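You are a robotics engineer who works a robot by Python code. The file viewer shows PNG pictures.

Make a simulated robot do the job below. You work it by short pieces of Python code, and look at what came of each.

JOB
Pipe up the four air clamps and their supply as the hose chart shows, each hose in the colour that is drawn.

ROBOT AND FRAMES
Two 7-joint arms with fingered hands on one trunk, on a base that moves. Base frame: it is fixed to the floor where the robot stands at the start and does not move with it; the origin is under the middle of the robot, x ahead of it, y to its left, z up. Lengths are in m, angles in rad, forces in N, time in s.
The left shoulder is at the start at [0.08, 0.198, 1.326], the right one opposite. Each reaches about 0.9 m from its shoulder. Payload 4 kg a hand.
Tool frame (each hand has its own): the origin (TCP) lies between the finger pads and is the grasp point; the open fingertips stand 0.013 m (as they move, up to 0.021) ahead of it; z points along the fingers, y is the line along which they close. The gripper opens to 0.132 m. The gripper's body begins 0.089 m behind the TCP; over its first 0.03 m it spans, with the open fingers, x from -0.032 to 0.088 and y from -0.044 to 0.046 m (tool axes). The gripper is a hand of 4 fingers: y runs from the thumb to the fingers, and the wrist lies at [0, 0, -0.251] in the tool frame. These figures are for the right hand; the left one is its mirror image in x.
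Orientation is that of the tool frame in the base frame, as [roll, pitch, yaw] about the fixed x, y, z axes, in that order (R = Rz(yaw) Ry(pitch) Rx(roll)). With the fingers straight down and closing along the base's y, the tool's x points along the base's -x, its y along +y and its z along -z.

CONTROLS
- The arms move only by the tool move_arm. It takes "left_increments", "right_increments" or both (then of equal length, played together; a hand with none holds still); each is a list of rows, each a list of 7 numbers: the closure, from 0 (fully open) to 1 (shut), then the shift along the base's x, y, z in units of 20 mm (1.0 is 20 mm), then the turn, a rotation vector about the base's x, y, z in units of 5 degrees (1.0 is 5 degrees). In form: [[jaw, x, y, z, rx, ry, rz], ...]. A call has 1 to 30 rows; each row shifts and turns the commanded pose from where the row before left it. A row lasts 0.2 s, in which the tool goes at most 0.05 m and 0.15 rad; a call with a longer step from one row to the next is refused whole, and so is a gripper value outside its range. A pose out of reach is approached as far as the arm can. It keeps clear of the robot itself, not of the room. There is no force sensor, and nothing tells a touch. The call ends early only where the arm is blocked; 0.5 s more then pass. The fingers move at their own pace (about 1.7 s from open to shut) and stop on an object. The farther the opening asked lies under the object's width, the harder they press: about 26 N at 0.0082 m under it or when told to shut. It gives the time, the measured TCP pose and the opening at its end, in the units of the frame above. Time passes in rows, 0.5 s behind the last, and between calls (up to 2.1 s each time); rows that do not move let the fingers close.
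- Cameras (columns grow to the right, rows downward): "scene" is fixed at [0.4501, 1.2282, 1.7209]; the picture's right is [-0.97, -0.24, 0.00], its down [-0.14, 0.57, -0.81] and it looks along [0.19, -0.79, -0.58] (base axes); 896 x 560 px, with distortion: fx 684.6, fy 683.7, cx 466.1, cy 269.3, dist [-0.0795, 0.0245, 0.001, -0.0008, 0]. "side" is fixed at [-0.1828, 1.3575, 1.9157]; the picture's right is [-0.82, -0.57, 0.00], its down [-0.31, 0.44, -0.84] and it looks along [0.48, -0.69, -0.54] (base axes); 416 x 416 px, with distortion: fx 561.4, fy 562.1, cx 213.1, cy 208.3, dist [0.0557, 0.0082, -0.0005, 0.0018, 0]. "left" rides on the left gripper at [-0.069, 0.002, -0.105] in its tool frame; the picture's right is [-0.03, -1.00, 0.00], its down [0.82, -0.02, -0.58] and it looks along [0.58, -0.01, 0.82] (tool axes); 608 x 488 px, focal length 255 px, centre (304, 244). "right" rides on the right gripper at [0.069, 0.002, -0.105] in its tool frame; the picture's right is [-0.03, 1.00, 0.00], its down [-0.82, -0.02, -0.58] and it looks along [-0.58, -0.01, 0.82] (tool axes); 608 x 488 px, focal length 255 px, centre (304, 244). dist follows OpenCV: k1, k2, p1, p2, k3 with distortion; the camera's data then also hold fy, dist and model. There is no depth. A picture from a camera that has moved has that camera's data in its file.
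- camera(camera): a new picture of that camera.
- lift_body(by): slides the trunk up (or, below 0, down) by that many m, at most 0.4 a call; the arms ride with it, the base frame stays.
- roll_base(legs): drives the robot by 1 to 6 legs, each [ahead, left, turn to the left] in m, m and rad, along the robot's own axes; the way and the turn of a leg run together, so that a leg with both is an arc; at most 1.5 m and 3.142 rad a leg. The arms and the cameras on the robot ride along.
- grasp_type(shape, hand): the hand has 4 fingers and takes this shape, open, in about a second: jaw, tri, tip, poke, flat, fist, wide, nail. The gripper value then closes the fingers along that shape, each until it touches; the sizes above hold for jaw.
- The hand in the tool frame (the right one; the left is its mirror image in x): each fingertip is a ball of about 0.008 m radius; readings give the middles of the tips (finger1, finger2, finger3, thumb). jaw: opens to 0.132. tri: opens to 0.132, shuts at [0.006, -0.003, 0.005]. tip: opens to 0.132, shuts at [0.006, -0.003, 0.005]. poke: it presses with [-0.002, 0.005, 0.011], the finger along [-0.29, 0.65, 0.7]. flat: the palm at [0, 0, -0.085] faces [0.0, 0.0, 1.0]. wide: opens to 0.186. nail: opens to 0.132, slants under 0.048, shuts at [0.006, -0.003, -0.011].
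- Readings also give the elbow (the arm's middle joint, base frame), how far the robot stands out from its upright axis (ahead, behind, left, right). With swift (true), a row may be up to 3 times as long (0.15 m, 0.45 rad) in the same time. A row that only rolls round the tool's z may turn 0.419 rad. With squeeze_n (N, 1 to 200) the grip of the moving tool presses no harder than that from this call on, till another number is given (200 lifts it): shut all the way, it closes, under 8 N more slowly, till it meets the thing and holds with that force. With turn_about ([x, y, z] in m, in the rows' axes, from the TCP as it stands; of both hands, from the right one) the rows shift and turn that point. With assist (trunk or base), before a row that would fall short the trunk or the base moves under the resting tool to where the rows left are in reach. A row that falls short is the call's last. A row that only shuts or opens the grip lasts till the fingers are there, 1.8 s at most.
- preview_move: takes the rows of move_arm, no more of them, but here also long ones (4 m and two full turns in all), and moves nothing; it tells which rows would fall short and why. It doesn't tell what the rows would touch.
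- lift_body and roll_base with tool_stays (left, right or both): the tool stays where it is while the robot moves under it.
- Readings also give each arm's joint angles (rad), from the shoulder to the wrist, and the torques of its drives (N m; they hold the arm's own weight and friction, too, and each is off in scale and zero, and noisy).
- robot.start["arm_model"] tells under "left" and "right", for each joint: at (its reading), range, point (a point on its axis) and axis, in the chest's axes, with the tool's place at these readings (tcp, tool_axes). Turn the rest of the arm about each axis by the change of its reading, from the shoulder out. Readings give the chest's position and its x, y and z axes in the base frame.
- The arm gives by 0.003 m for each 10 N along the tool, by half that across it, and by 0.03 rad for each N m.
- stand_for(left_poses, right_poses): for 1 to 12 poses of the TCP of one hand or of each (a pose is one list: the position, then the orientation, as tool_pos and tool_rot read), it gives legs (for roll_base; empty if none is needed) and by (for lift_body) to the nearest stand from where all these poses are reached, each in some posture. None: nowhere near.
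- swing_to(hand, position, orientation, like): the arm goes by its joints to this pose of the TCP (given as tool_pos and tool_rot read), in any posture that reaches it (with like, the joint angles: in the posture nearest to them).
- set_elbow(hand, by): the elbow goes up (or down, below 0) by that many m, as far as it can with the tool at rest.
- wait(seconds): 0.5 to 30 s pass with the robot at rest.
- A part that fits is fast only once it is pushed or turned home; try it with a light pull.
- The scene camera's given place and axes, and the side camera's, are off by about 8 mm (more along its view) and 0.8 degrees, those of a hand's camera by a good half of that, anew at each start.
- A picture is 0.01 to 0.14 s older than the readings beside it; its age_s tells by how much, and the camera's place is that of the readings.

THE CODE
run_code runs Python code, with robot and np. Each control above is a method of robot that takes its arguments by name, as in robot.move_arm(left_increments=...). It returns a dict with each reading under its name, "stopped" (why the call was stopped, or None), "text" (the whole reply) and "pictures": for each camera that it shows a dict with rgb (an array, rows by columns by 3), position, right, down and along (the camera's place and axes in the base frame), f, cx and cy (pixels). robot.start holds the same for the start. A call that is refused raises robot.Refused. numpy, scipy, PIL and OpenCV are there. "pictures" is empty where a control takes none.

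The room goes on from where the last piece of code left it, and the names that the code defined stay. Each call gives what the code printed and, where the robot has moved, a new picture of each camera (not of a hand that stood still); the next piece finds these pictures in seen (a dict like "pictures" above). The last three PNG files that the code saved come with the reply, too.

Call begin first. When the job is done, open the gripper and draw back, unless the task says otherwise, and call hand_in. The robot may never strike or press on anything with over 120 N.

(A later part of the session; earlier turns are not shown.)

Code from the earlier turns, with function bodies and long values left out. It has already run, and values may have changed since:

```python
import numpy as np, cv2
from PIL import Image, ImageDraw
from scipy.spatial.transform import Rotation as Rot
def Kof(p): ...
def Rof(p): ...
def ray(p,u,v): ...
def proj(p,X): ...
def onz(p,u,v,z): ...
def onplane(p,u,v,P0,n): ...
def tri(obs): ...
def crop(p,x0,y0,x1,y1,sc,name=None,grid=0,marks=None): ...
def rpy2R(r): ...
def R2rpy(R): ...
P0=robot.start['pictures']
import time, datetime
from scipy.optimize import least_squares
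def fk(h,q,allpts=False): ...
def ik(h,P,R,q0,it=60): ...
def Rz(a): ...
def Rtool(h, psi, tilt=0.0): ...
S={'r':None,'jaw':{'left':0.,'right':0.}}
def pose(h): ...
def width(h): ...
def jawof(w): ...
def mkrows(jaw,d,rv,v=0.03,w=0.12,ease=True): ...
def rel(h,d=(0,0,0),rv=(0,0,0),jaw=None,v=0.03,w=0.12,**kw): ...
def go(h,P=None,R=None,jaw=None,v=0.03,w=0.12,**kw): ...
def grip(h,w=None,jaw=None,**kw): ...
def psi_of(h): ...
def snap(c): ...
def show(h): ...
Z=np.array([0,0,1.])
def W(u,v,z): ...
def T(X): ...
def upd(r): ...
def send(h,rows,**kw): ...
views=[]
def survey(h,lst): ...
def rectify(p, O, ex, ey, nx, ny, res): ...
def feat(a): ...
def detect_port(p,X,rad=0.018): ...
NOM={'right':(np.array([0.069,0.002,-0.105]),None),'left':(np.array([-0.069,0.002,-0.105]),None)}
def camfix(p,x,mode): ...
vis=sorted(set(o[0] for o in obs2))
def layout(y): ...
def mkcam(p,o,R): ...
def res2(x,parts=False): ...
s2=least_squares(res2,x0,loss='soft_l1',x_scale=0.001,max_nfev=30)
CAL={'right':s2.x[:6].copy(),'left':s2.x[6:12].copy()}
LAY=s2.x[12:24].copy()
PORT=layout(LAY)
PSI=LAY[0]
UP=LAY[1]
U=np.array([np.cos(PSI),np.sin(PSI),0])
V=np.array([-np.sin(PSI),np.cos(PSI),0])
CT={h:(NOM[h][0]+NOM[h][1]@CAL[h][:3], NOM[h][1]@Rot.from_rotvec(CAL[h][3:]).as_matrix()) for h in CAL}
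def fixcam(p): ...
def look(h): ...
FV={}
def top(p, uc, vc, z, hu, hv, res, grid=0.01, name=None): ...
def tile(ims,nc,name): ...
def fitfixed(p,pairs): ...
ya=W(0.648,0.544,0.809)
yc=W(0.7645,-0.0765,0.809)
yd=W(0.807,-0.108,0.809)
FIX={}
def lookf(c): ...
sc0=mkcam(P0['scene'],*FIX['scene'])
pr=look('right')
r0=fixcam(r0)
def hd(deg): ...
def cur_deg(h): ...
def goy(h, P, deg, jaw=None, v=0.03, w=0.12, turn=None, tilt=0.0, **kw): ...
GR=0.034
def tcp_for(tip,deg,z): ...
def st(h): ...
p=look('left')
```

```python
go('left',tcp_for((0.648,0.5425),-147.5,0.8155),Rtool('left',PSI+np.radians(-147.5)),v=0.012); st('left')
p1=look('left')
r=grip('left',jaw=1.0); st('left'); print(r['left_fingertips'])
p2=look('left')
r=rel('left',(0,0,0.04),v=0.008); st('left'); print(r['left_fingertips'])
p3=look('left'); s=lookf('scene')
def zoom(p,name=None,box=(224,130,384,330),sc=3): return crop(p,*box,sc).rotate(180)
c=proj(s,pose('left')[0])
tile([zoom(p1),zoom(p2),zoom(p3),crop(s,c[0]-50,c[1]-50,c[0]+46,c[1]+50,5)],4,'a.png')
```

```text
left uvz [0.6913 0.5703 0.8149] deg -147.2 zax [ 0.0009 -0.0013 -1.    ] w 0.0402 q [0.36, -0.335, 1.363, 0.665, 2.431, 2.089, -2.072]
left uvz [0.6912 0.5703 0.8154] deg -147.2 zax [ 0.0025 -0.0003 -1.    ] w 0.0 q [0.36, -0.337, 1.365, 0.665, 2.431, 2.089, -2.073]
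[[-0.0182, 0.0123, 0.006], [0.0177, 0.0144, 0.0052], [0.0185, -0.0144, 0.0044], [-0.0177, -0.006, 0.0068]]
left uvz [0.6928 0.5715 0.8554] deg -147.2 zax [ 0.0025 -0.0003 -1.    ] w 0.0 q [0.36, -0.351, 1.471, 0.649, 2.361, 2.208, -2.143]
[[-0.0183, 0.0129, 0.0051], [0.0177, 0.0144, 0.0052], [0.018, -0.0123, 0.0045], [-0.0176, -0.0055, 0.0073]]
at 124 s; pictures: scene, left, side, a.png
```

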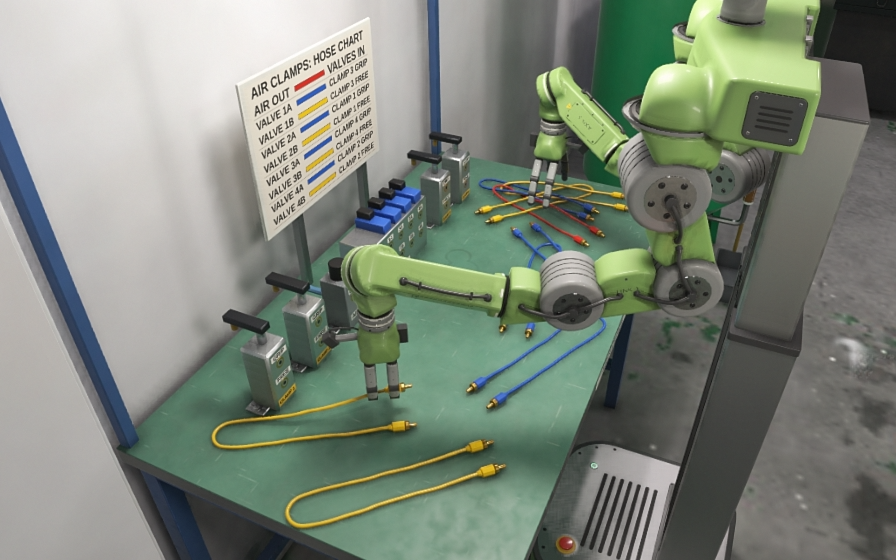

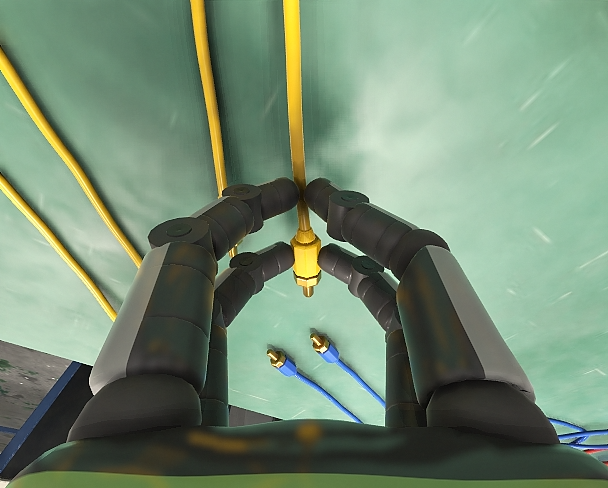

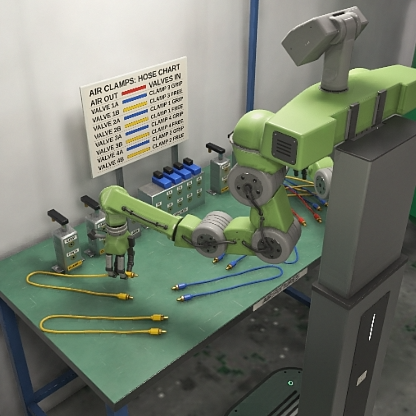

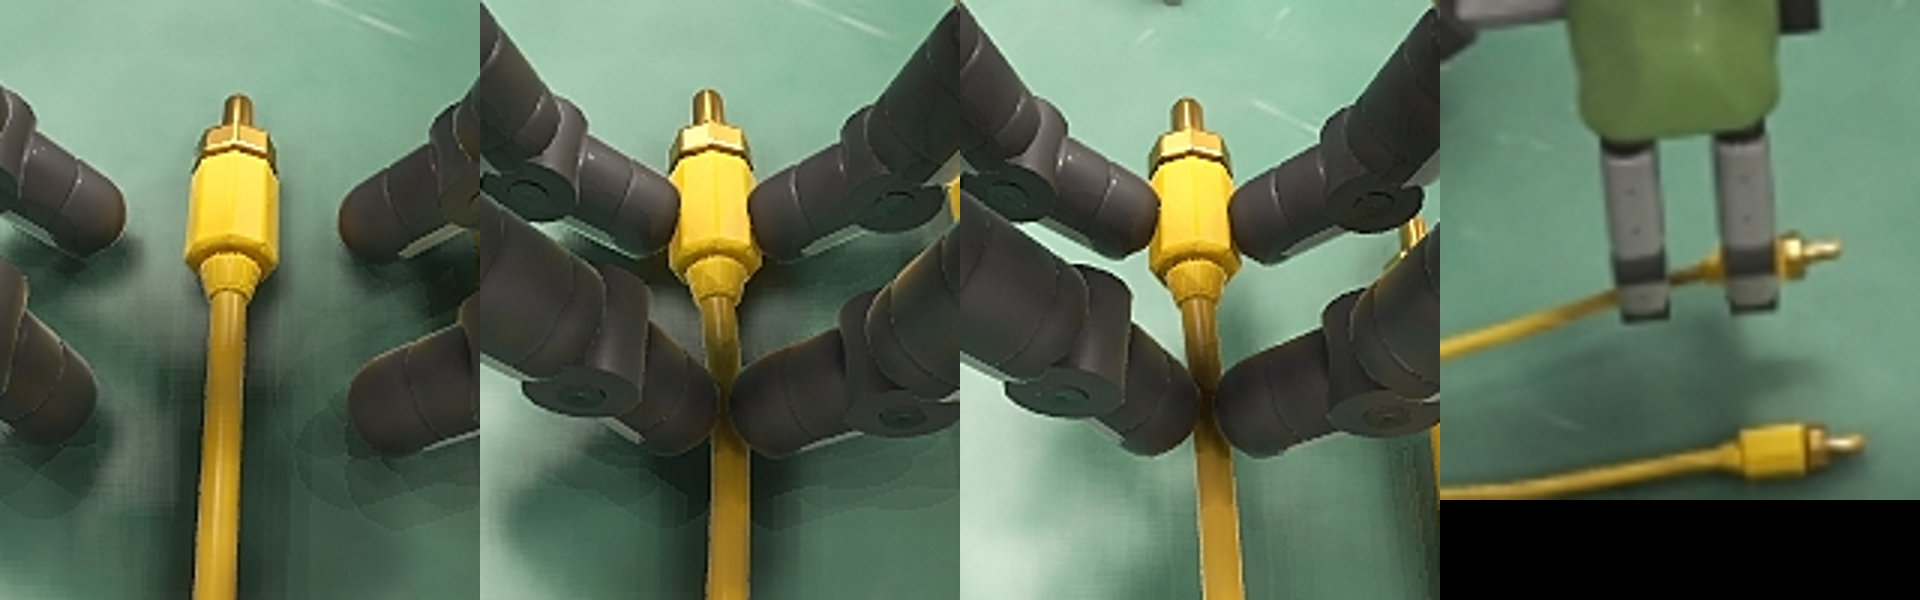

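```python
lib4=r'''
DIM=dict(rn=0.0033,s1=0.014,rnut=0.0085,s2=0.020,rb=0.0085,s3=0.042,rc=0.0055,s4=0.048,rc2=0.004)
ANG=np.linspace(0,2*np.pi,24,endpoint=False)
def plug_parts(tip,d,D=None):
    D=D or DIM
    a=np.cross(d,[0,0,1.]); a/=np.linalg.norm(a); b=np.cross(d,a)
    C=np.outer(np.cos(ANG),a)+np.outer(np.sin(ANG),b)
    ring=lambda s,r: tip-d*s+C*r
    return [np.vstack([ring(0,D['rn']*0.65),ring(0.0012,D['rn']),ring(D['s1'],D['rn'])]),
            np.vstack([ring(D['s1'],D['rnut']),ring(D['s2'],D['rnut'])]),
            np.vstack([ring(D['s2'],D['rb']),ring(D['s3']-0.0007,D['rb']),ring(D['s3'],D['rb']-0.0007)]),
            np.vstack([ring(D['s3'],D['rc']),ring(D['s4'],D['rc2'])])]
def masks(rgb,col):
    a=rgb.astype('f'); R,G,B=a[...,0],a[...,1],a[...,2]; s=R+G+B+20
    m=np.clip(((R-B)/s-0.03)/0.20,0,1)*np.clip(((R-G)/s+0.05)/0.04,0,1)
    if col=='blue': m=np.maximum(m,np.clip(((B-G)/s+0.02)/0.17,0,1))
    ch=a.max(2)-a.min(2)
    occ=(a.max(2)<115)&(ch<24)&((G-R)<12)
    occ=cv2.morphologyEx(occ.astype('u1'),cv2.MORPH_OPEN,np.ones((3,3),'u1'))
    occ=cv2.dilate(occ,np.ones((3,3),'u1'))
    return m,1.0-occ
def sdist(p,parts,xy):
    best=np.full(len(xy),1e9)
    for X in parts:
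        q=proj(p,X); hull=q[cv2.convexHull(q.astype('f'),returnPoints=False)[:,0]]
        e=np.roll(hull,-1,0)-hull; L=np.linalg.norm(e,axis=1); k=L>1e-6
        n=np.c_[e[k,1],-e[k,0]]/L[k,None]; hh=hull[k]
        if (n[0]@(hull.mean(0)-hh[0]))>0: n=-n
        best=np.minimum(best,(xy@n.T-(n*hh).sum(1)).max(1))
    return best
def dirv(deg,pit): return hd(deg)*np.cos(np.radians(pit))+Z*np.sin(np.radians(pit))
def prep(p,col,tip,d,margin):
    parts=plug_parts(tip,d); q=proj(p,np.vstack(parts))
    x0,y0=np.maximum(q.min(0)-margin,0).astype(int); x1,y1=np.minimum(q.max(0)+margin,[p['rgb'].shape[1]-1,p['rgb'].shape[0]-1]).astype(int)
    m,w=masks(p['rgb'],col)
    yy,xx=np.mgrid[y0:y1+1,x0:x1+1]; xy=np.c_[xx.ravel(),yy.ravel()].astype(float)
    sd=sdist(p,parts,xy)
    hose=plug_parts(tip-d*0.046,d,dict(DIM,rn=0.0052,s1=0.04))[:1]
    k=(np.abs(sd)<margin)&(w[yy,xx].ravel()>0)&(sdist(p,hose,xy)>0)
    return xy[k],m[yy,xx].ravel()[k]
def fit_plug(ps,col,tip,deg,pit=0.,prior=None,stages=((10,3.0),(5,1.2),(3,0.6))):
    x=np.r_[T(tip)*1000,deg,pit]
    for margin,soft in stages:
        dat=[prep(p,col,W(*x[:3]/1000),dirv(x[3],x[4]),margin) for p in ps]
        def f(x):
            tip=W(*x[:3]/1000); d=dirv(x[3],x[4]); parts=plug_parts(tip,d)
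            r=[(0.5-0.5*np.tanh(sdist(p,parts,xy)/soft)-m) for p,(xy,m) in zip(ps,dat)]
            if prior: r.append(np.array(prior(tip,d)))
            return np.concatenate(r)
        s=least_squares(f,x,max_nfev=15,diff_step=None); x=s.x
    return W(*x[:3]/1000),x[3],x[4],float(np.sqrt(np.mean(s.fun**2)))
def overlay(p,tip,d,half=55,sc=4,marks=None,flip=True):
    parts=plug_parts(tip,d); c=proj(p,tip-d*0.022).round().astype(int)
    x0,y0=c[0]-half,c[1]-half
    im=crop(p,x0,y0,x0+2*half,y0+2*half,sc,marks=marks); dr=ImageDraw.Draw(im)
    for X in parts:
        q=proj(p,X); hull=q[cv2.convexHull(q.astype('f'),returnPoints=False)[:,0]]
        pts=[((a-x0+.5)*sc,(b-y0+.5)*sc) for a,b in hull]; dr.line(pts+pts[:1],fill=(255,0,255))
    return im.rotate(180) if flip else im
'''
open('lib4.py','w').write(lib4); exec(lib4)
t0=time.time()
ps=[FV[24],FV[27],FV[12],p,p1]
tip,deg,pit,e=fit_plug(ps,'yellow',W(0.648,0.543,0.809),-148); print(T(tip),deg,pit,e,time.time()-t0)
dat=[prep(q,'yellow',tip,dirv(deg,pit),4) for q in ps]
ks=['rn','s1','rnut','rb','s3','rc']
def f(x):
    D=dict(DIM,**{k:v/1000 for k,v in zip(ks,x[5:])}); parts=plug_parts(W(*x[:3]/1000),dirv(x[3],x[4]),D)
    return np.concatenate([(0.5-0.5*np.tanh(sdist(q,parts,xy)/0.7)-m) for q,(xy,m) in zip(ps,dat)])
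s=least_squares(f,np.r_[T(tip)*1000,deg,pit,[DIM[k]*1000 for k in ks]]); print(s.x,np.sqrt(np.mean(s.fun**2)))
tile([overlay(q,tip,dirv(deg,pit)) for q in ps],3,'a.png')
```

```text
[0.648  0.5424 0.8061] -147.696594544687 0.981778339800252 0.2664111662377348 2.489847183227539
[ 647.8319  542.1663  805.9592 -147.5301    0.8953    3.3528   13.5916    7.8053    8.6031   42.5218    7.4775] 0.21480817295361576
at 124 s; pictures: a.png
```

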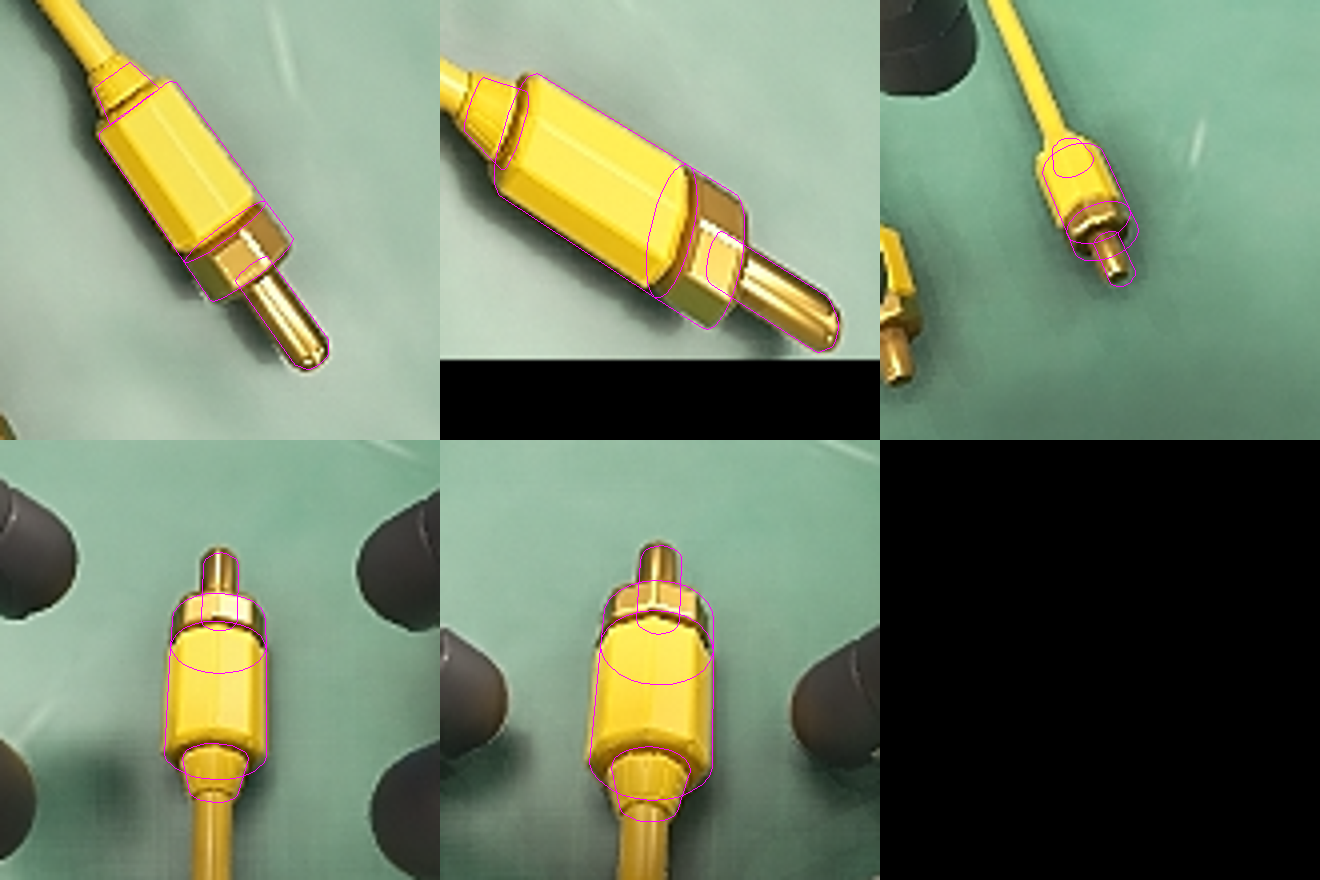

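```python
DIM.update(rn=0.00335,s1=0.0138,rnut=0.0081,rb=0.0085,s3=0.0424,rc=0.006)
def inhand(h,col,x0=None,p=None,show=None):
    # returns tip and axis in the tool frame
    p=p or look(h); P,R=p['tool']; sg=1 if h=='left' else -1
    if x0 is None: x0=(np.array([sg*(0.018+GR),0,0.007]),np.array([sg,0,0.]))
    tip=P+R@x0[0]; d=R@x0[1]; dT=T(d)
    def prior(tip,d):
        t=R.T@(tip-P); dd=R.T@d; g=t-dd*((t[0]-sg*0.018)/dd[0])
        return [(g[2]-0.007)/0.001*1.0]
    tip,deg,pit,e=fit_plug([p],col,tip,np.degrees(np.arctan2(dT[1],dT[0])),np.degrees(np.arcsin(dT[2])),prior=prior)
    d=dirv(deg,pit); t=R.T@(tip-P); dd=R.T@d; g=t-dd*((t[0]-sg*0.018)/dd[0])
    print('inhand tip(tool) mm',(t*1000).round(1),'grip at',(g*1000).round(1),'len %.1f'%(1000*np.linalg.norm(t-g)),'| tip',T(tip),'deg %.1f pit %.1f e %.2f'%(deg,pit,e))
    return (t,dd),overlay(p,tip,d),p
_,o1,_=inhand('left','yellow',p=p2); _,o2,_=inhand('left','yellow',p=p3)
rel('left',(0,0,0.03))
goy('left',W(UP-0.13,0.62,0.875),0,w=0.1); st('left'); print(S['r']['left_fingertips'])
H,o3,p4=inhand('left','yellow')
tile([o1,o2,o3],3,'a.png')
```

```text
inhand tip(tool) mm [50.4 -2.7  5.6] grip at [18.  -0.7  7.2] len 32.5 | tip [0.6504 0.5409 0.8102] deg -143.6 pit 2.8 e 0.24
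inhand tip(tool) mm [51.2 -2.9  9.4] grip at [18.  -0.6  8.3] len 33.3 | tip [0.6515 0.5415 0.845 ] deg -143.2 pit -1.8 e 0.24
left uvz [0.7302 0.6195 0.8742] deg -0.4 zax [ 0.      0.0056 -1.    ] w 0.0 q [0.426, 0.094, 0.852, 1.016, 2.1, 2.567, 0.098]
[[-0.0183, 0.0129, 0.0051], [0.0177, 0.0144, 0.0052], [0.018, -0.0123, 0.0045], [-0.0176, -0.0055, 0.0073]]
inhand tip(tool) mm [51.3 -3.5 11.9] grip at [18.   0.1  9.1] len 33.6 | tip [0.7817 0.6226 0.862 ] deg 5.9 pit -4.8 e 0.22
at 131 s; pictures: scene, left, side, a.png
```

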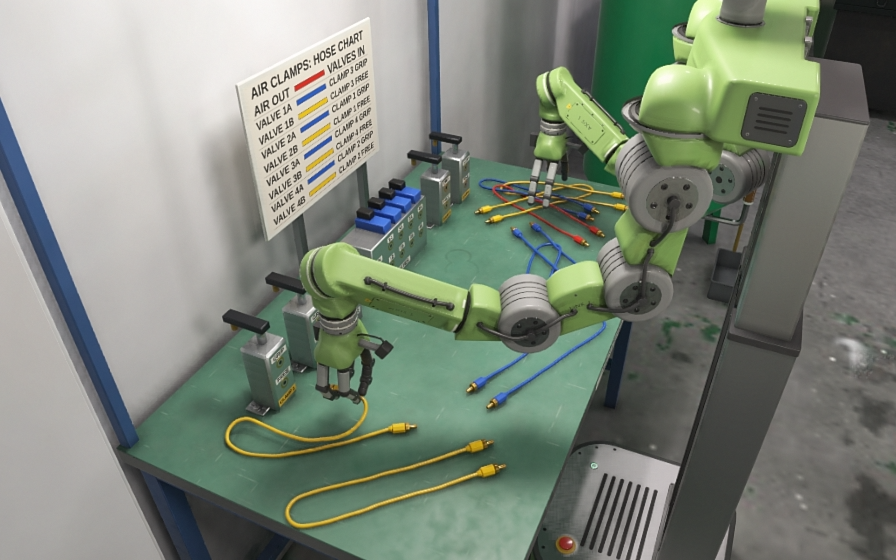

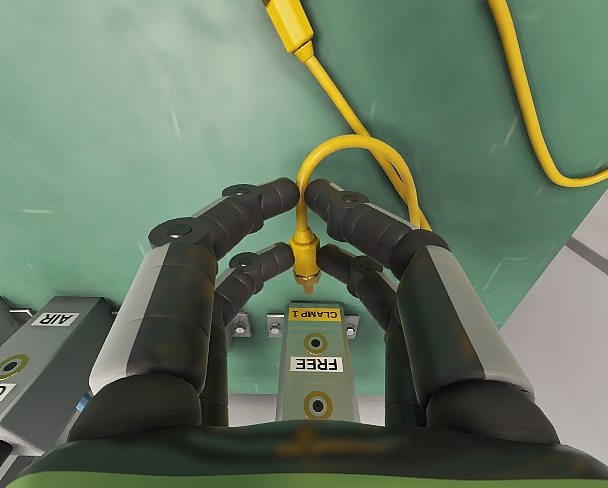

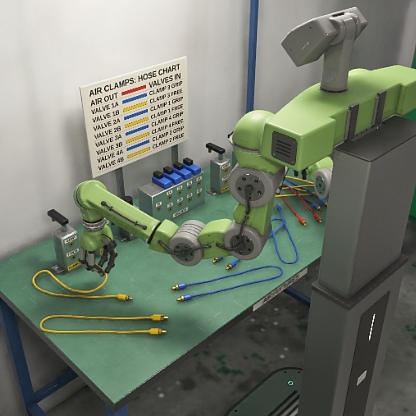

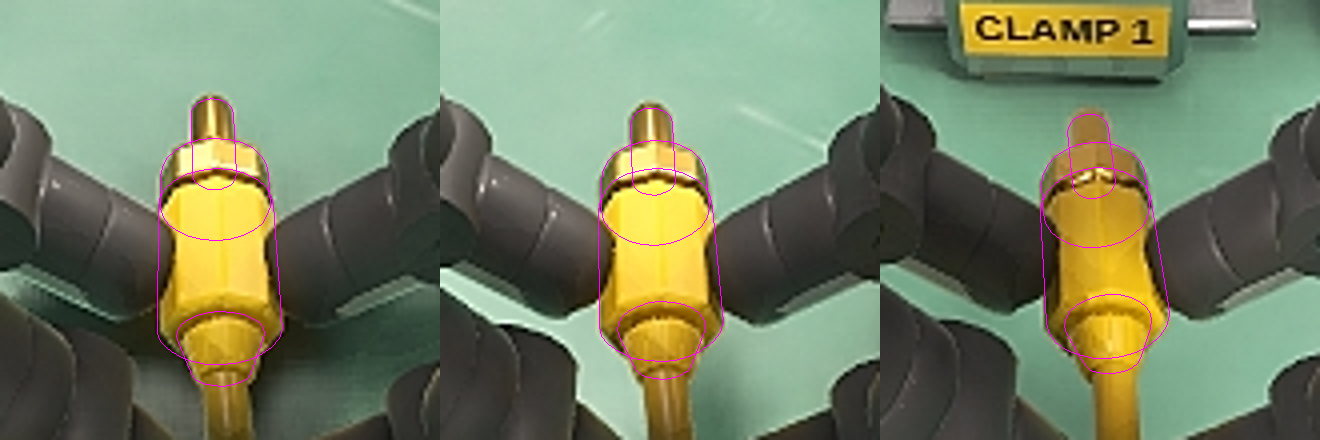

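```python
go('left',W(UP-0.13,0.50,0.875),v=0.025)
goy('right',W(0.70,0.05,0.90),0,jaw=0); goy('right',W(0.765,0.27,0.87),90,tilt=30); st('right'); st('left')
pr=look('right'); s=lookf('scene'); H,o3,p4=inhand('left','yellow')
P,R=p4['tool']; tip=P+R@H[0]; d=R@H[1]
tip2,deg2,pit2,e=fit_plug([pr,p4],'yellow',tip,5,-3); print(T(tip2),deg2,pit2,e, R.T@(tip2-P))
tile([o3,overlay(pr,tip,d,37,6),overlay(s,tip,d,28,8,flip=False),overlay(p4,tip2,dirv(deg2,pit2)),overlay(pr,tip2,dirv(deg2,pit2),37,6)],3,'a.png')
```

```text
right uvz [0.7649 0.2697 0.8684] deg 89.5 zax [-0.0041  0.5013 -0.8653] w 0.1318 q [-0.241, 0.164, 0.67, 1.108, 2.875, 2.218, -0.387]
left uvz [0.7292 0.5009 0.872 ] deg -0.3 zax [-0.001   0.0056 -1.    ] w 0.0 q [0.175, -0.113, 1.075, 1.049, 1.998, 2.686, 0.248]
inhand tip(tool) mm [51.3 -3.4 11.9] grip at [18.  -0.   9.1] len 33.5 | tip [0.7798 0.5042 0.8606] deg 5.7 pit -4.8 e 0.24
[0.782  0.5044 0.8604] 5.939292986803462 1.909703377696008 0.4205744521534145 [ 0.0535 -0.0037  0.0121]
at 138 s; pictures: scene, right, left, side, a.png
```

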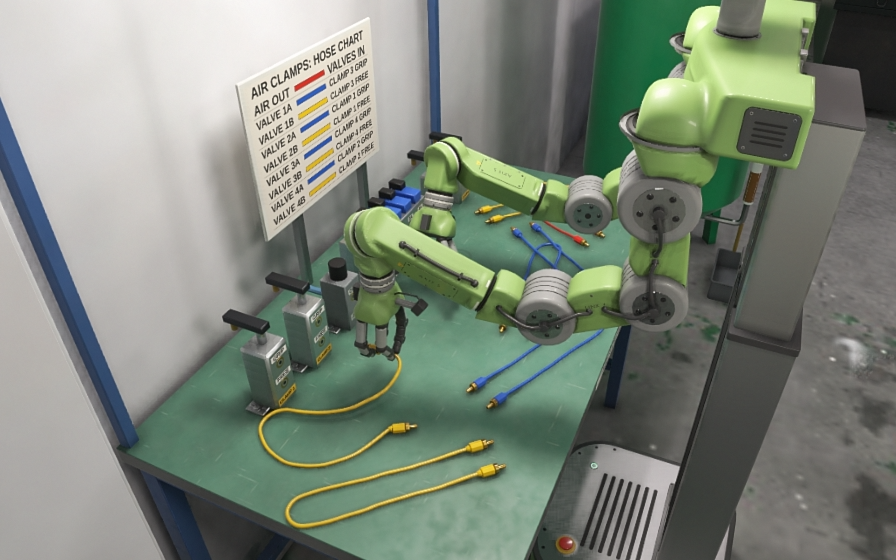

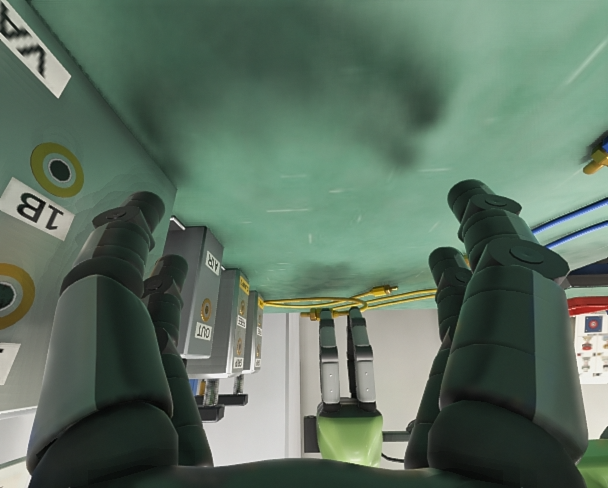

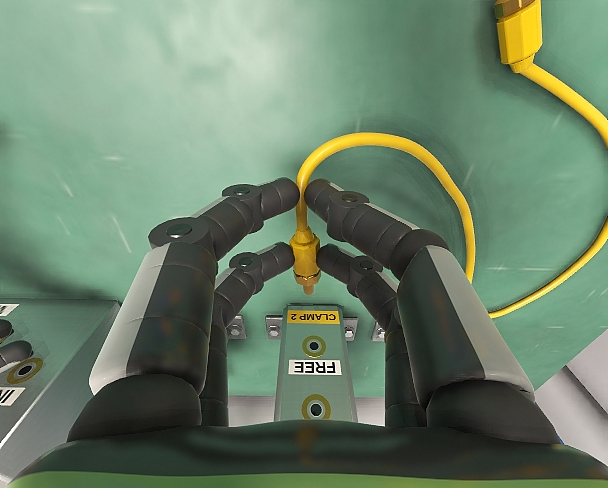

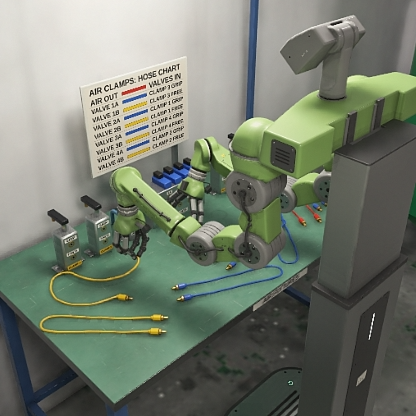

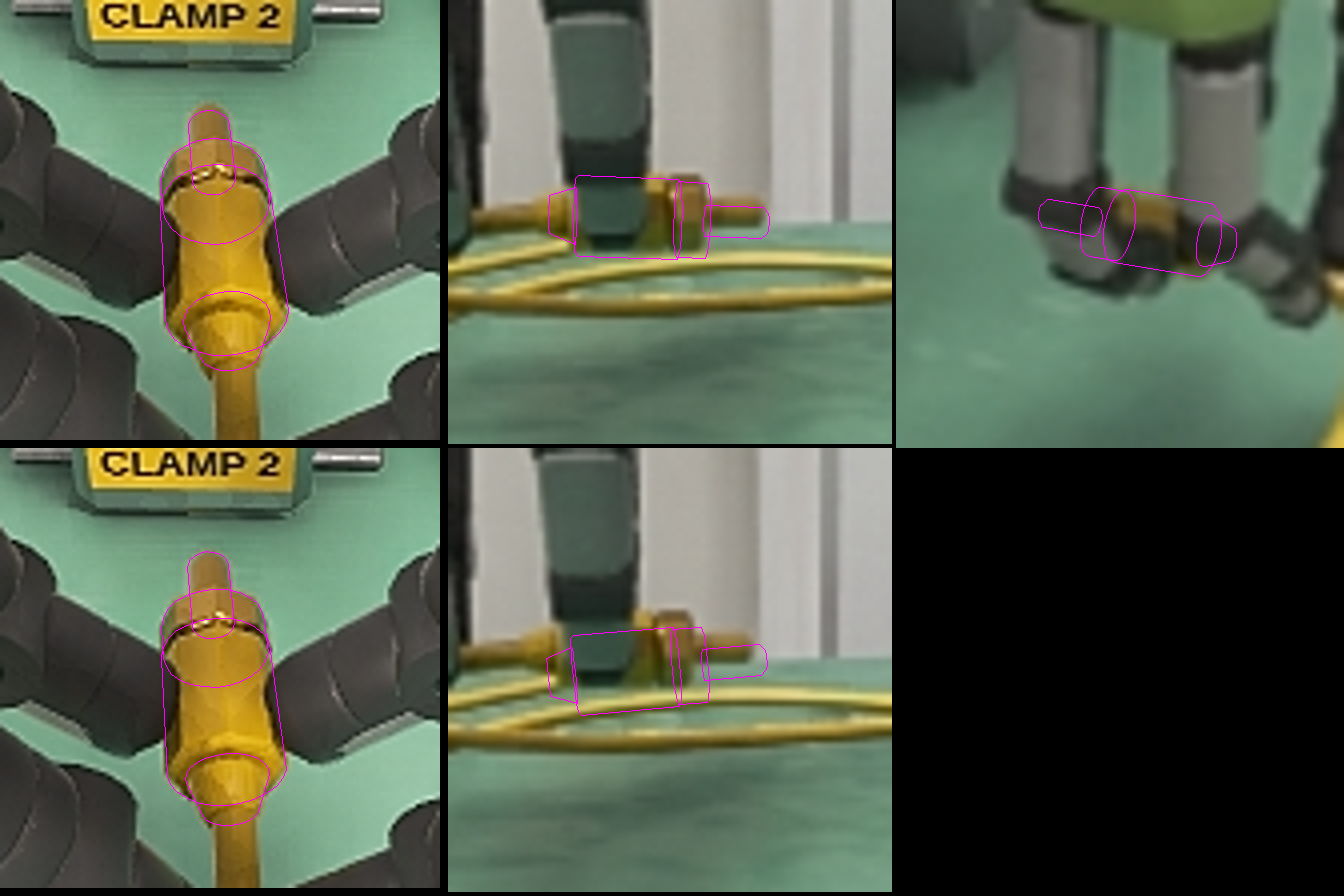

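```python
goy('right',W(0.70,0.15,0.90),45); goy('right',W(0.66,-0.05,0.92),0)
def prep(p,col,tip,d,margin,smax=None):
    parts=plug_parts(tip,d); q=proj(p,np.vstack(parts))
    x0,y0=np.maximum(q.min(0)-margin,0).astype(int); x1,y1=np.minimum(q.max(0)+margin,[p['rgb'].shape[1]-1,p['rgb'].shape[0]-1]).astype(int)
    m,w=masks(p['rgb'],col)
    yy,xx=np.mgrid[y0:y1+1,x0:x1+1]; xy=np.c_[xx.ravel(),yy.ravel()].astype(float)
    sd=sdist(p,parts,xy)
    hose=plug_parts(tip-d*0.046,d,dict(DIM,rn=0.0062,s1=0.04))[:1]
    k=(np.abs(sd)<margin)&(w[yy,xx].ravel()>0)&(sdist(p,hose,xy)>0)
    if smax:
        a=proj(p,tip); b=proj(p,tip-d*smax); k&=((xy-b)@(a-b))>0
    return xy[k],m[yy,xx].ravel()[k]
def fit_plug(ps,col,tip,deg,pit=0.,prior=None,stages=((10,3.0),(5,1.2),(3,0.6)),smax=None):
    x=np.r_[T(tip)*1000,deg,pit]
    for margin,soft in stages:
        dat=[prep(p,col,W(*x[:3]/1000),dirv(x[3],x[4]),margin,smax) for p in ps]
        def f(x):
            tip=W(*x[:3]/1000); d=dirv(x[3],x[4]); parts=plug_parts(tip,d)
            r=[(0.5-0.5*np.tanh(sdist(p,parts,xy)/soft)-m) for p,(xy,m) in zip(ps,dat)]
            if prior: r.append(np.array(prior(tip,d)))
            return np.concatenate(r)
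        s=least_squares(f,x,max_nfev=15); x=s.x
    return W(*x[:3]/1000),x[3],x[4],float(np.sqrt(np.mean(s.fun**2)))
ZA=0.808
def ontable(p,col,tip,deg,smax=0.040,stages=((10,3.0),(5,1.2),(3,0.6))):
    tip,deg,pit,e=fit_plug([p],col,W(tip[0],tip[1],ZA),deg,prior=lambda t,d:[(t[2]-ZA)/0.0001,d[2]/0.002],smax=smax,stages=stages)
    return tip,deg,e
for q in (p,p1,p2):
    tip,deg,e=ontable(q,'yellow',(0.648,0.543),-147); P,R=q['tool']; print(T(tip),deg,e,R.T@(tip-P))
def inhand(h,col,xt,p=None,x0=None,quiet=False):
    p=p or look(h); P,R=p['tool']; sg=1 if h=='left' else -1
    if x0 is None: x0=(np.array([sg*xt,0,0.008]),np.array([sg,0,0.]))
    tip=P+R@x0[0]; dT=T(R@x0[1])
    def prior(tip,d):
        t=R.T@(tip-P); dd=R.T@d; g=t-dd*((t[0]-sg*0.018)/dd[0])
        return [(g[2]-0.008)/0.0001,(t[0]*sg-xt)/0.0001]
    tip,deg,pit,e=fit_plug([p],col,tip,np.degrees(np.arctan2(dT[1],dT[0])),np.degrees(np.arcsin(dT[2])),prior=prior,smax=0.040)
    d=dirv(deg,pit); t=R.T@(tip-P); dd=R.T@d; g=t-dd*((t[0]-sg*0.018)/dd[0])
    if not quiet: print('inhand tip(tool) mm',(t*1000).round(1),'grip',(g*1000).round(1),'| tip',T(tip),'deg %.1f pit %.1f e %.2f'%(deg,pit,e))
    return (t,dd),overlay(p,tip,d),p
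ims=[]
for q in (p2,p3,p4):
    H,o,_=inhand('left','yellow',0.0515,p=q); ims.append(o)
P,R=p4['tool']; ims.append(overlay(pr,P+R@H[0],R@H[1],37,6))
tile(ims,4,'a.png')
```

```text
[0.6489 0.5426 0.808 ] -147.36521568836702 0.20376640960168296 [ 0.0504 -0.0015  0.0427]
[0.6499 0.5431 0.808 ] -147.59672805706035 0.16664128086714933 [ 0.0504 -0.0004  0.0069]
[0.6491 0.54   0.808 ] -143.16923044021618 0.2541616841966542 [ 0.052  -0.0029  0.0078]
inhand tip(tool) mm [51.5 -2.8  6.7] grip [18.  -0.5  8. ] | tip [0.6495 0.5403 0.809 ] deg -143.3 pit 2.1 e 0.24
inhand tip(tool) mm [51.5 -2.9 10. ] grip [18.  -0.7  8. ] | tip [0.6512 0.5414 0.8444] deg -143.5 pit -3.4 e 0.27
inhand tip(tool) mm [51.5 -3.3 13. ] grip [18.  -0.2  8. ] | tip [0.78   0.5041 0.8595] deg 5.1 pit -8.4 e 0.30
at 143 s; pictures: scene, right, side, a.png
```

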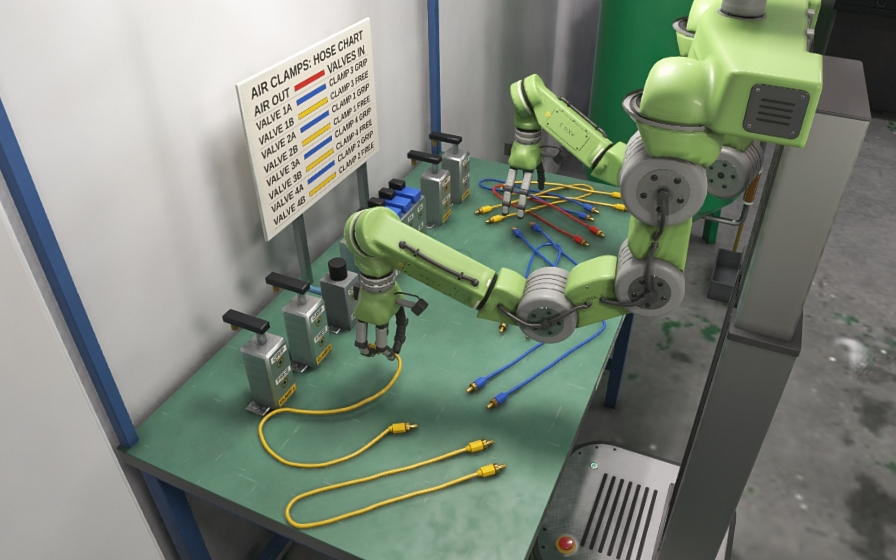

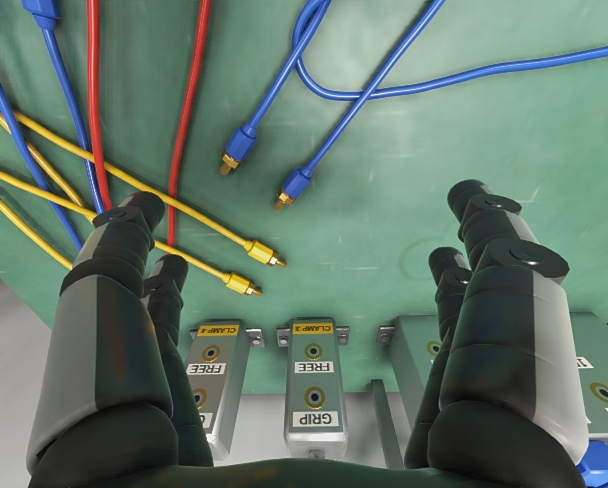

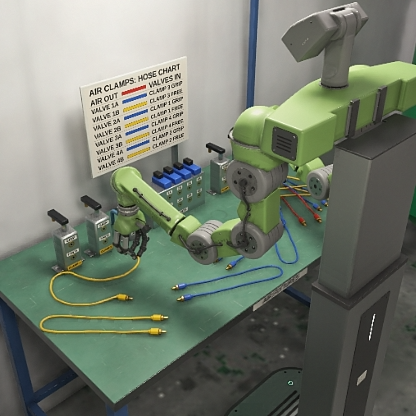

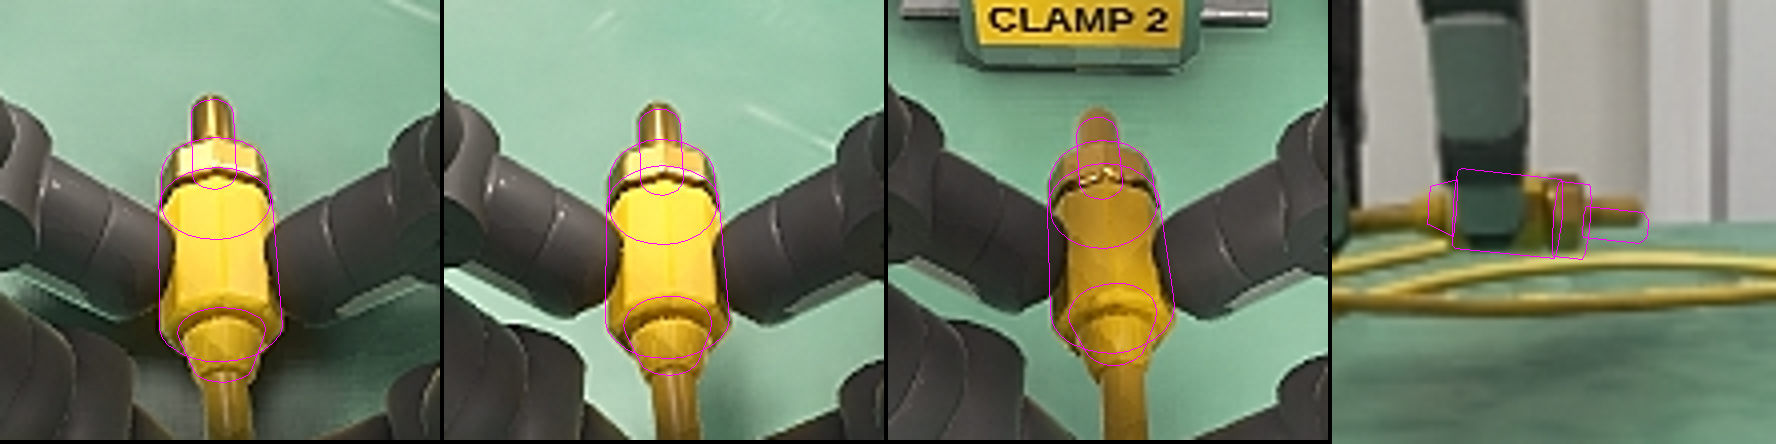

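```python
def tipfit(p,h,xt,t0,dd):
    # 2-dof fit of the nipple end, tip x fixed in the tool frame
    P,R=p['tool']; a=p['rgb'].astype('f'); g=(a[...,0]-a[...,1])/(a.sum(2)+20)+0.5*(a[...,0]-a[...,2])/(a.sum(2)+20)
    x=np.array(t0[1:])*1000; sg=1 if h=='left' else -1
    for margin,soft in ((7,1.5),(4,0.7),(3,0.6)):
        tip=P+R@np.r_[sg*xt,x/1000]; d=R@dd; parts=plug_parts(tip,d)
        c=proj(p,tip).round().astype(int); yy,xx=np.mgrid[c[1]-20:c[1]+21,c[0]-20:c[0]+21]; xy=np.c_[xx.ravel(),yy.ravel()].astype(float); gv=g[yy,xx].ravel()
        sd=sdist(p,parts[:1],xy); sn=sdist(p,parts[1:2],xy)
        bg=np.median(gv[(sd>3)&(sd<8)&(sn>3)]); fg=np.percentile(gv[(sd<0)&(sn>0)],60)
        k=(np.abs(sd)<margin)&(sn>1.5); m=np.clip((gv[k]-bg)/(0.8*(fg-bg)),0,1)
        f=lambda x:0.5-0.5*np.tanh(sdist(p,plug_parts(P+R@np.r_[sg*xt,x/1000],d)[:1],xy[k])/soft)-m
        s=least_squares(f,x); x=s.x
    return np.r_[sg*xt,x/1000],float(np.sqrt(np.mean(s.fun**2)))
ims=[];ms=[]
for q in (p1,p2,p3,p4):
    H,o,_=inhand('left','yellow',0.0515,p=q,quiet=True)
    t,e=tipfit(q,'left',0.0515,H[0],np.array([1,-0.08,0])/1.003); print(t,e)
    P,R=q['tool']; d=t-np.array([0.018,H[0][1]-H[1][1]*0.0335,0.008]); d/=np.linalg.norm(d)
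    ims.append(overlay(q,P+R@t,R@d))
    m,w=masks(q['rgb'],'yellow'); qq=dict(q,rgb=np.dstack([m*255,m*255,(1-w)*255]).astype('u1')); ms.append(overlay(qq,P+R@t,R@d))
tile(ims+ms,4,'a.png')
```

```text
[ 0.0515 -0.0006  0.0074] 0.09989152085798737
[ 0.0515 -0.0029  0.0061] 0.09114057484361354
[ 0.0515 -0.003   0.0085] 0.10006527455084022
[ 0.0515 -0.0034  0.0104] 0.08260108663344062
at 143 s; pictures: a.png
```

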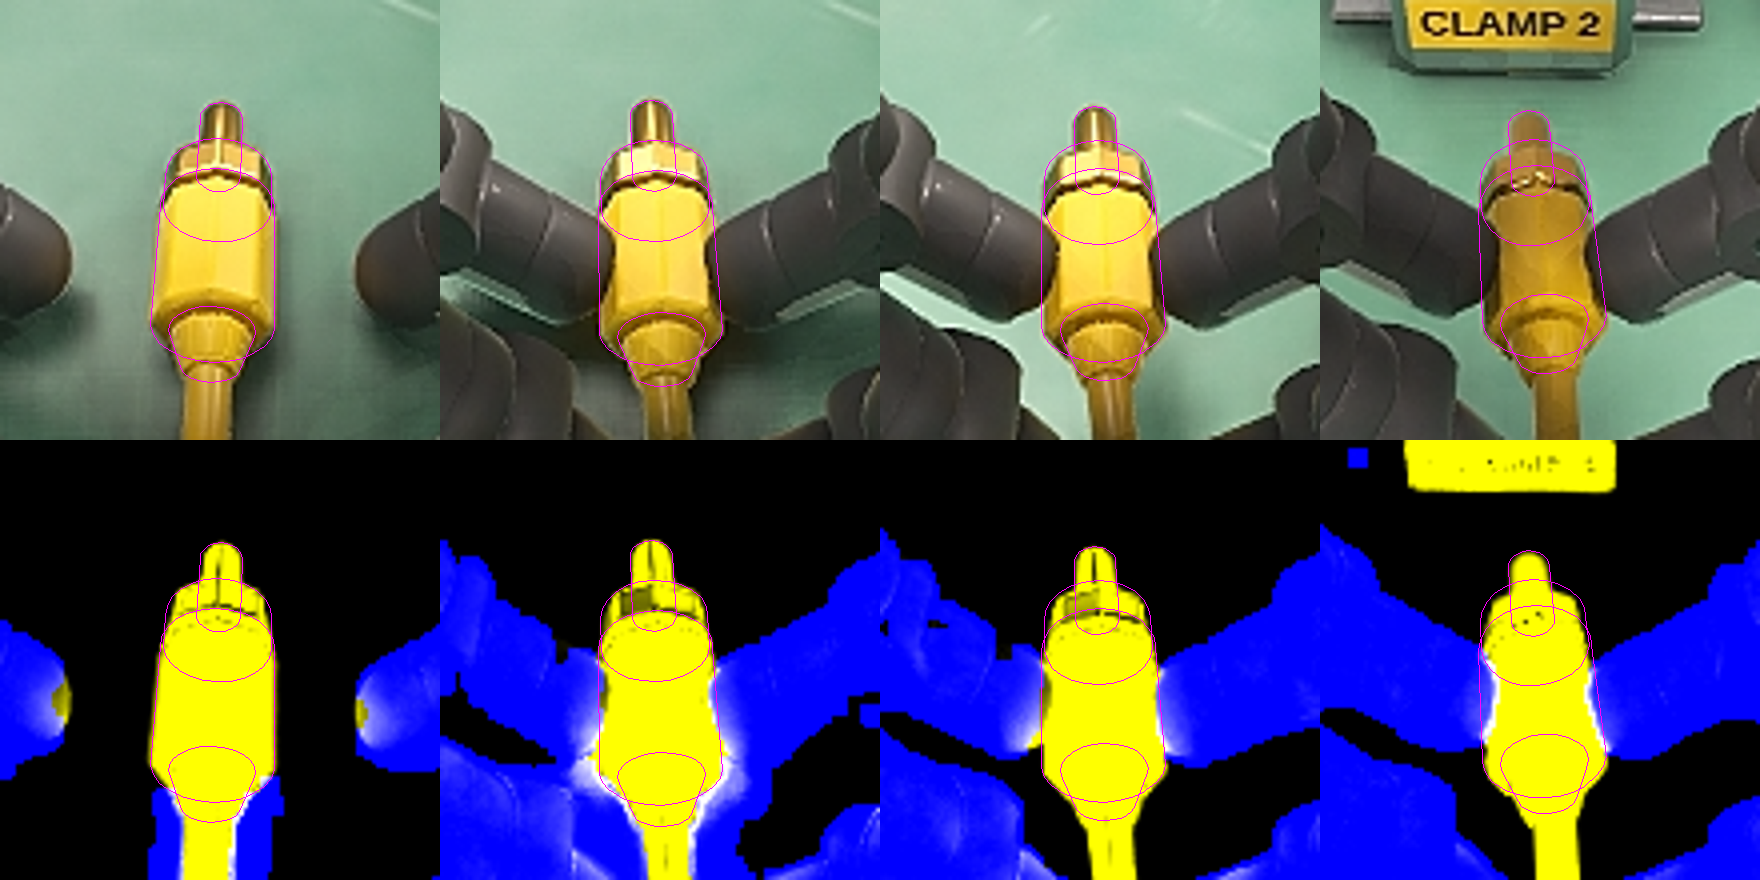

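```python
USED=set()
def refine(p,thr=0.85,quiet=False):
    ob=[]
    for k,X in PORT.items():
        if k in USED: continue
        c=(X-p['position'])@Rof(p)
        if c[2]<0.03: continue
        uv=proj(p,X)
        if not(10<uv[0]<598 and 10<uv[1]<478): continue
        d,s=detect_port(p,X,0.006)
        if s>thr: ob.append((k,d,s))
    if not ob:
        if not quiet: print('no ports seen')
        return p
    R0=Rof(p); o0=p['position']
    cam=lambda x: mkcam(p,o0+x[:3]/1000,Rot.from_rotvec(x[3:]/1000).as_matrix()@R0)
    f=lambda x: np.r_[np.concatenate([(proj(cam(x),PORT[k])-d)/(0.1 if s>0.93 else 0.4) for k,d,s in ob]),x[:3]/0.6,x[3:]/1.2]
    s=least_squares(f,np.zeros(6),loss='soft_l1'); q=cam(s.x); h=p['cam']
    R=Rof(q)@CT[h][1].T; q['tool']=(q['position']-R@CT[h][0],R)
    if not quiet: print('ports',[(k,round(float(a),2)) for k,d,a in ob],'corr',s.x.round(1))
    return q
def measure(h,col,xt,p=None,quiet=False):
    H,o,p=inhand(h,col,xt,p=p,quiet=True)
    t,e=tipfit(p,h,xt,H[0],H[1]*[1,1,0]/np.linalg.norm(H[1][:2]))
    sg=1 if h=='left' else -1
    g=np.array([sg*0.018,H[0][1]-H[1][1]/H[1][0]*(H[0][0]-sg*0.018),0.008]); d=t-g; d[2]*=0.5; d/=np.linalg.norm(d)
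    P,R=p['tool']
    if not quiet: print('tip(tool)',(t*1000).round(1),'yaw %.1f pit %.1f e %.2f'%(np.degrees(np.arctan2(-sg*d[1],sg*d[0])),-np.degrees(np.arcsin(d[2])),e))
    return (t,d),p
def yaw_in_hand(h,H):
    sg=1 if h=='left' else -1
    return np.degrees(np.arctan2(-sg*H[1][1],sg*H[1][0]))
def standoff(h,H,port,gap,dz=0,v=0.02):
    R=Rtool(h,PSI-np.radians(yaw_in_hand(h,H)))
    return go(h,PORT[port]-U*gap+Z*dz-R@H[0],R,v=v,w=0.1)
def tiperr(p,H,port):
    P,R=p['tool']; return T(P+R@H[0]-PORT[port])
def view(p,H,port,half=60,sc=4):
    P,R=p['tool']; return overlay(p,P+R@H[0],R@H[1],half,sc,marks=[proj(p,PORT[port])])
h='left'
H,p=measure(h,'yellow',0.0515)
standoff(h,H,'C1F',0.06,0.01); 
H,p=measure(h,'yellow',0.0515)
standoff(h,H,'C1F',0.025,v=0.01); st(h)
p=refine(look(h)); e=tiperr(p,H,'C1F'); print(e*1000)
rel(h,W(0,-e[1],-e[2])); p5=refine(look(h)); e=tiperr(p5,H,'C1F'); print(e*1000)
tile([view(p,H,'C1F'),view(p5,H,'C1F')],2,'a.png')
```

```text
tip(tool) [51.5 -3.5 10.5] yaw 5.5 pit -2.1 e 0.08
tip(tool) [ 51.5 -10.4  -1.9] yaw 16.7 pit 8.0 e 0.55
left uvz [0.7831 0.6367 0.8495] deg -16.8 zax [ 0.0002  0.0006 -1.    ] w 0.0 q [0.415, 0.38, 0.55, 0.887, 2.313, 2.283, 0.03]
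no ports seen
[-25.139    0.4933   1.0305]
no ports seen
[-23.502   -0.8235  -0.7633]
at 147 s; pictures: scene, left, side, a.png
```

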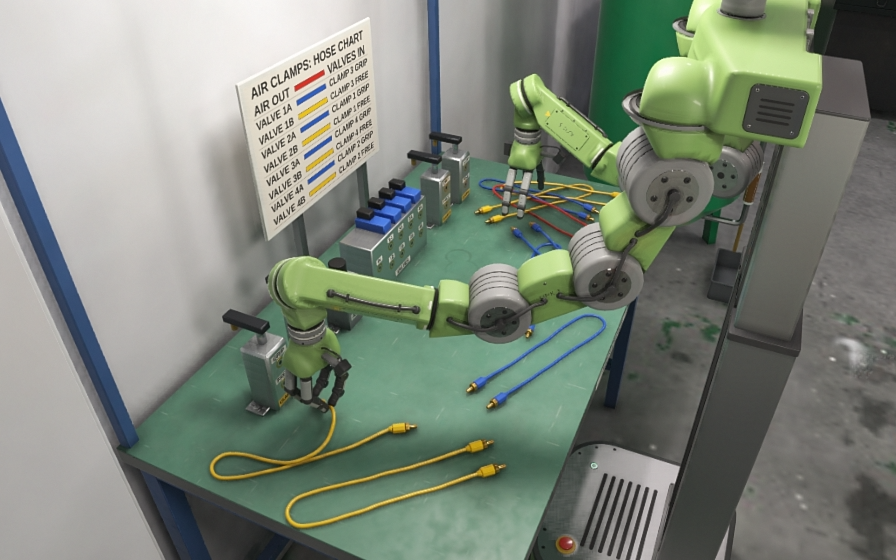

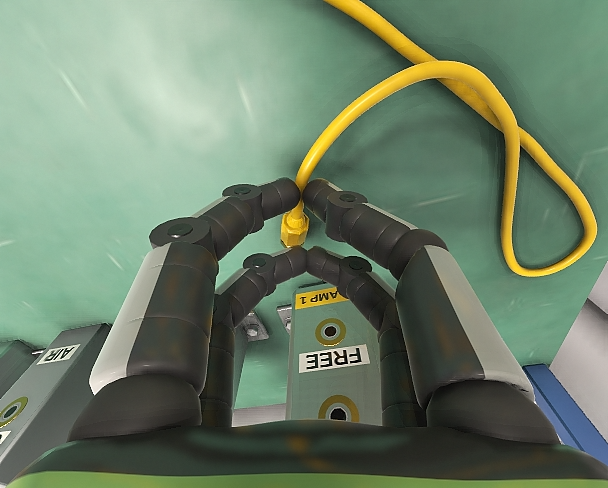

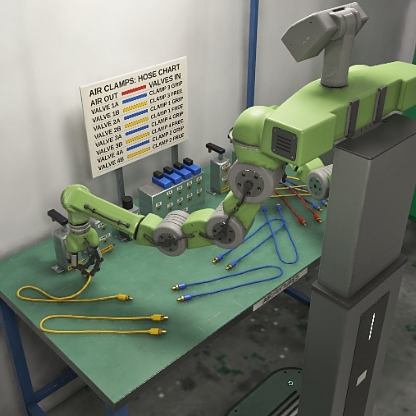

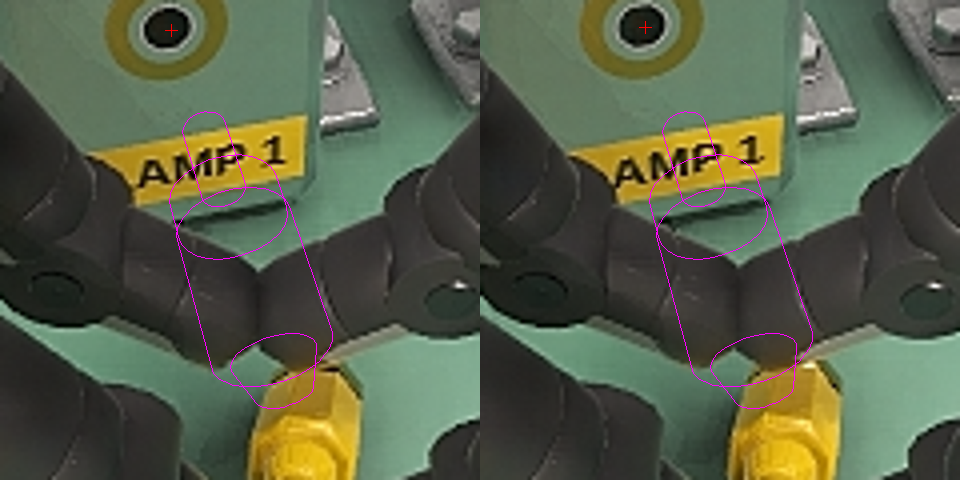

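```python
print(S['r']['left_fingertips'])
goy(h,W(0.745,0.60,0.85),0,v=0.015)
go(h,W(0.72,0.60,0.822),v=0.008)
grip(h,0.04); rel(h,(0,0,0.03),v=0.015); st(h)
p=look(h); top(p,0.73,0.60,ZA,0.09,0.09,0.00025,name='a.png')
```

```text
[[-0.0175, 0.0129, 0.0063], [0.0179, 0.0048, 0.0015], [0.0179, -0.0047, 0.0022], [-0.0179, -0.0041, 0.0068]]
left uvz [0.7211 0.6005 0.8516] deg -0.2 zax [-0.005   0.0026 -1.    ] w 0.0398 q [0.396, 0.058, 0.738, 1.133, 2.15, 2.506, 0.176]
at 152 s; pictures: scene, left, side, a.png
```

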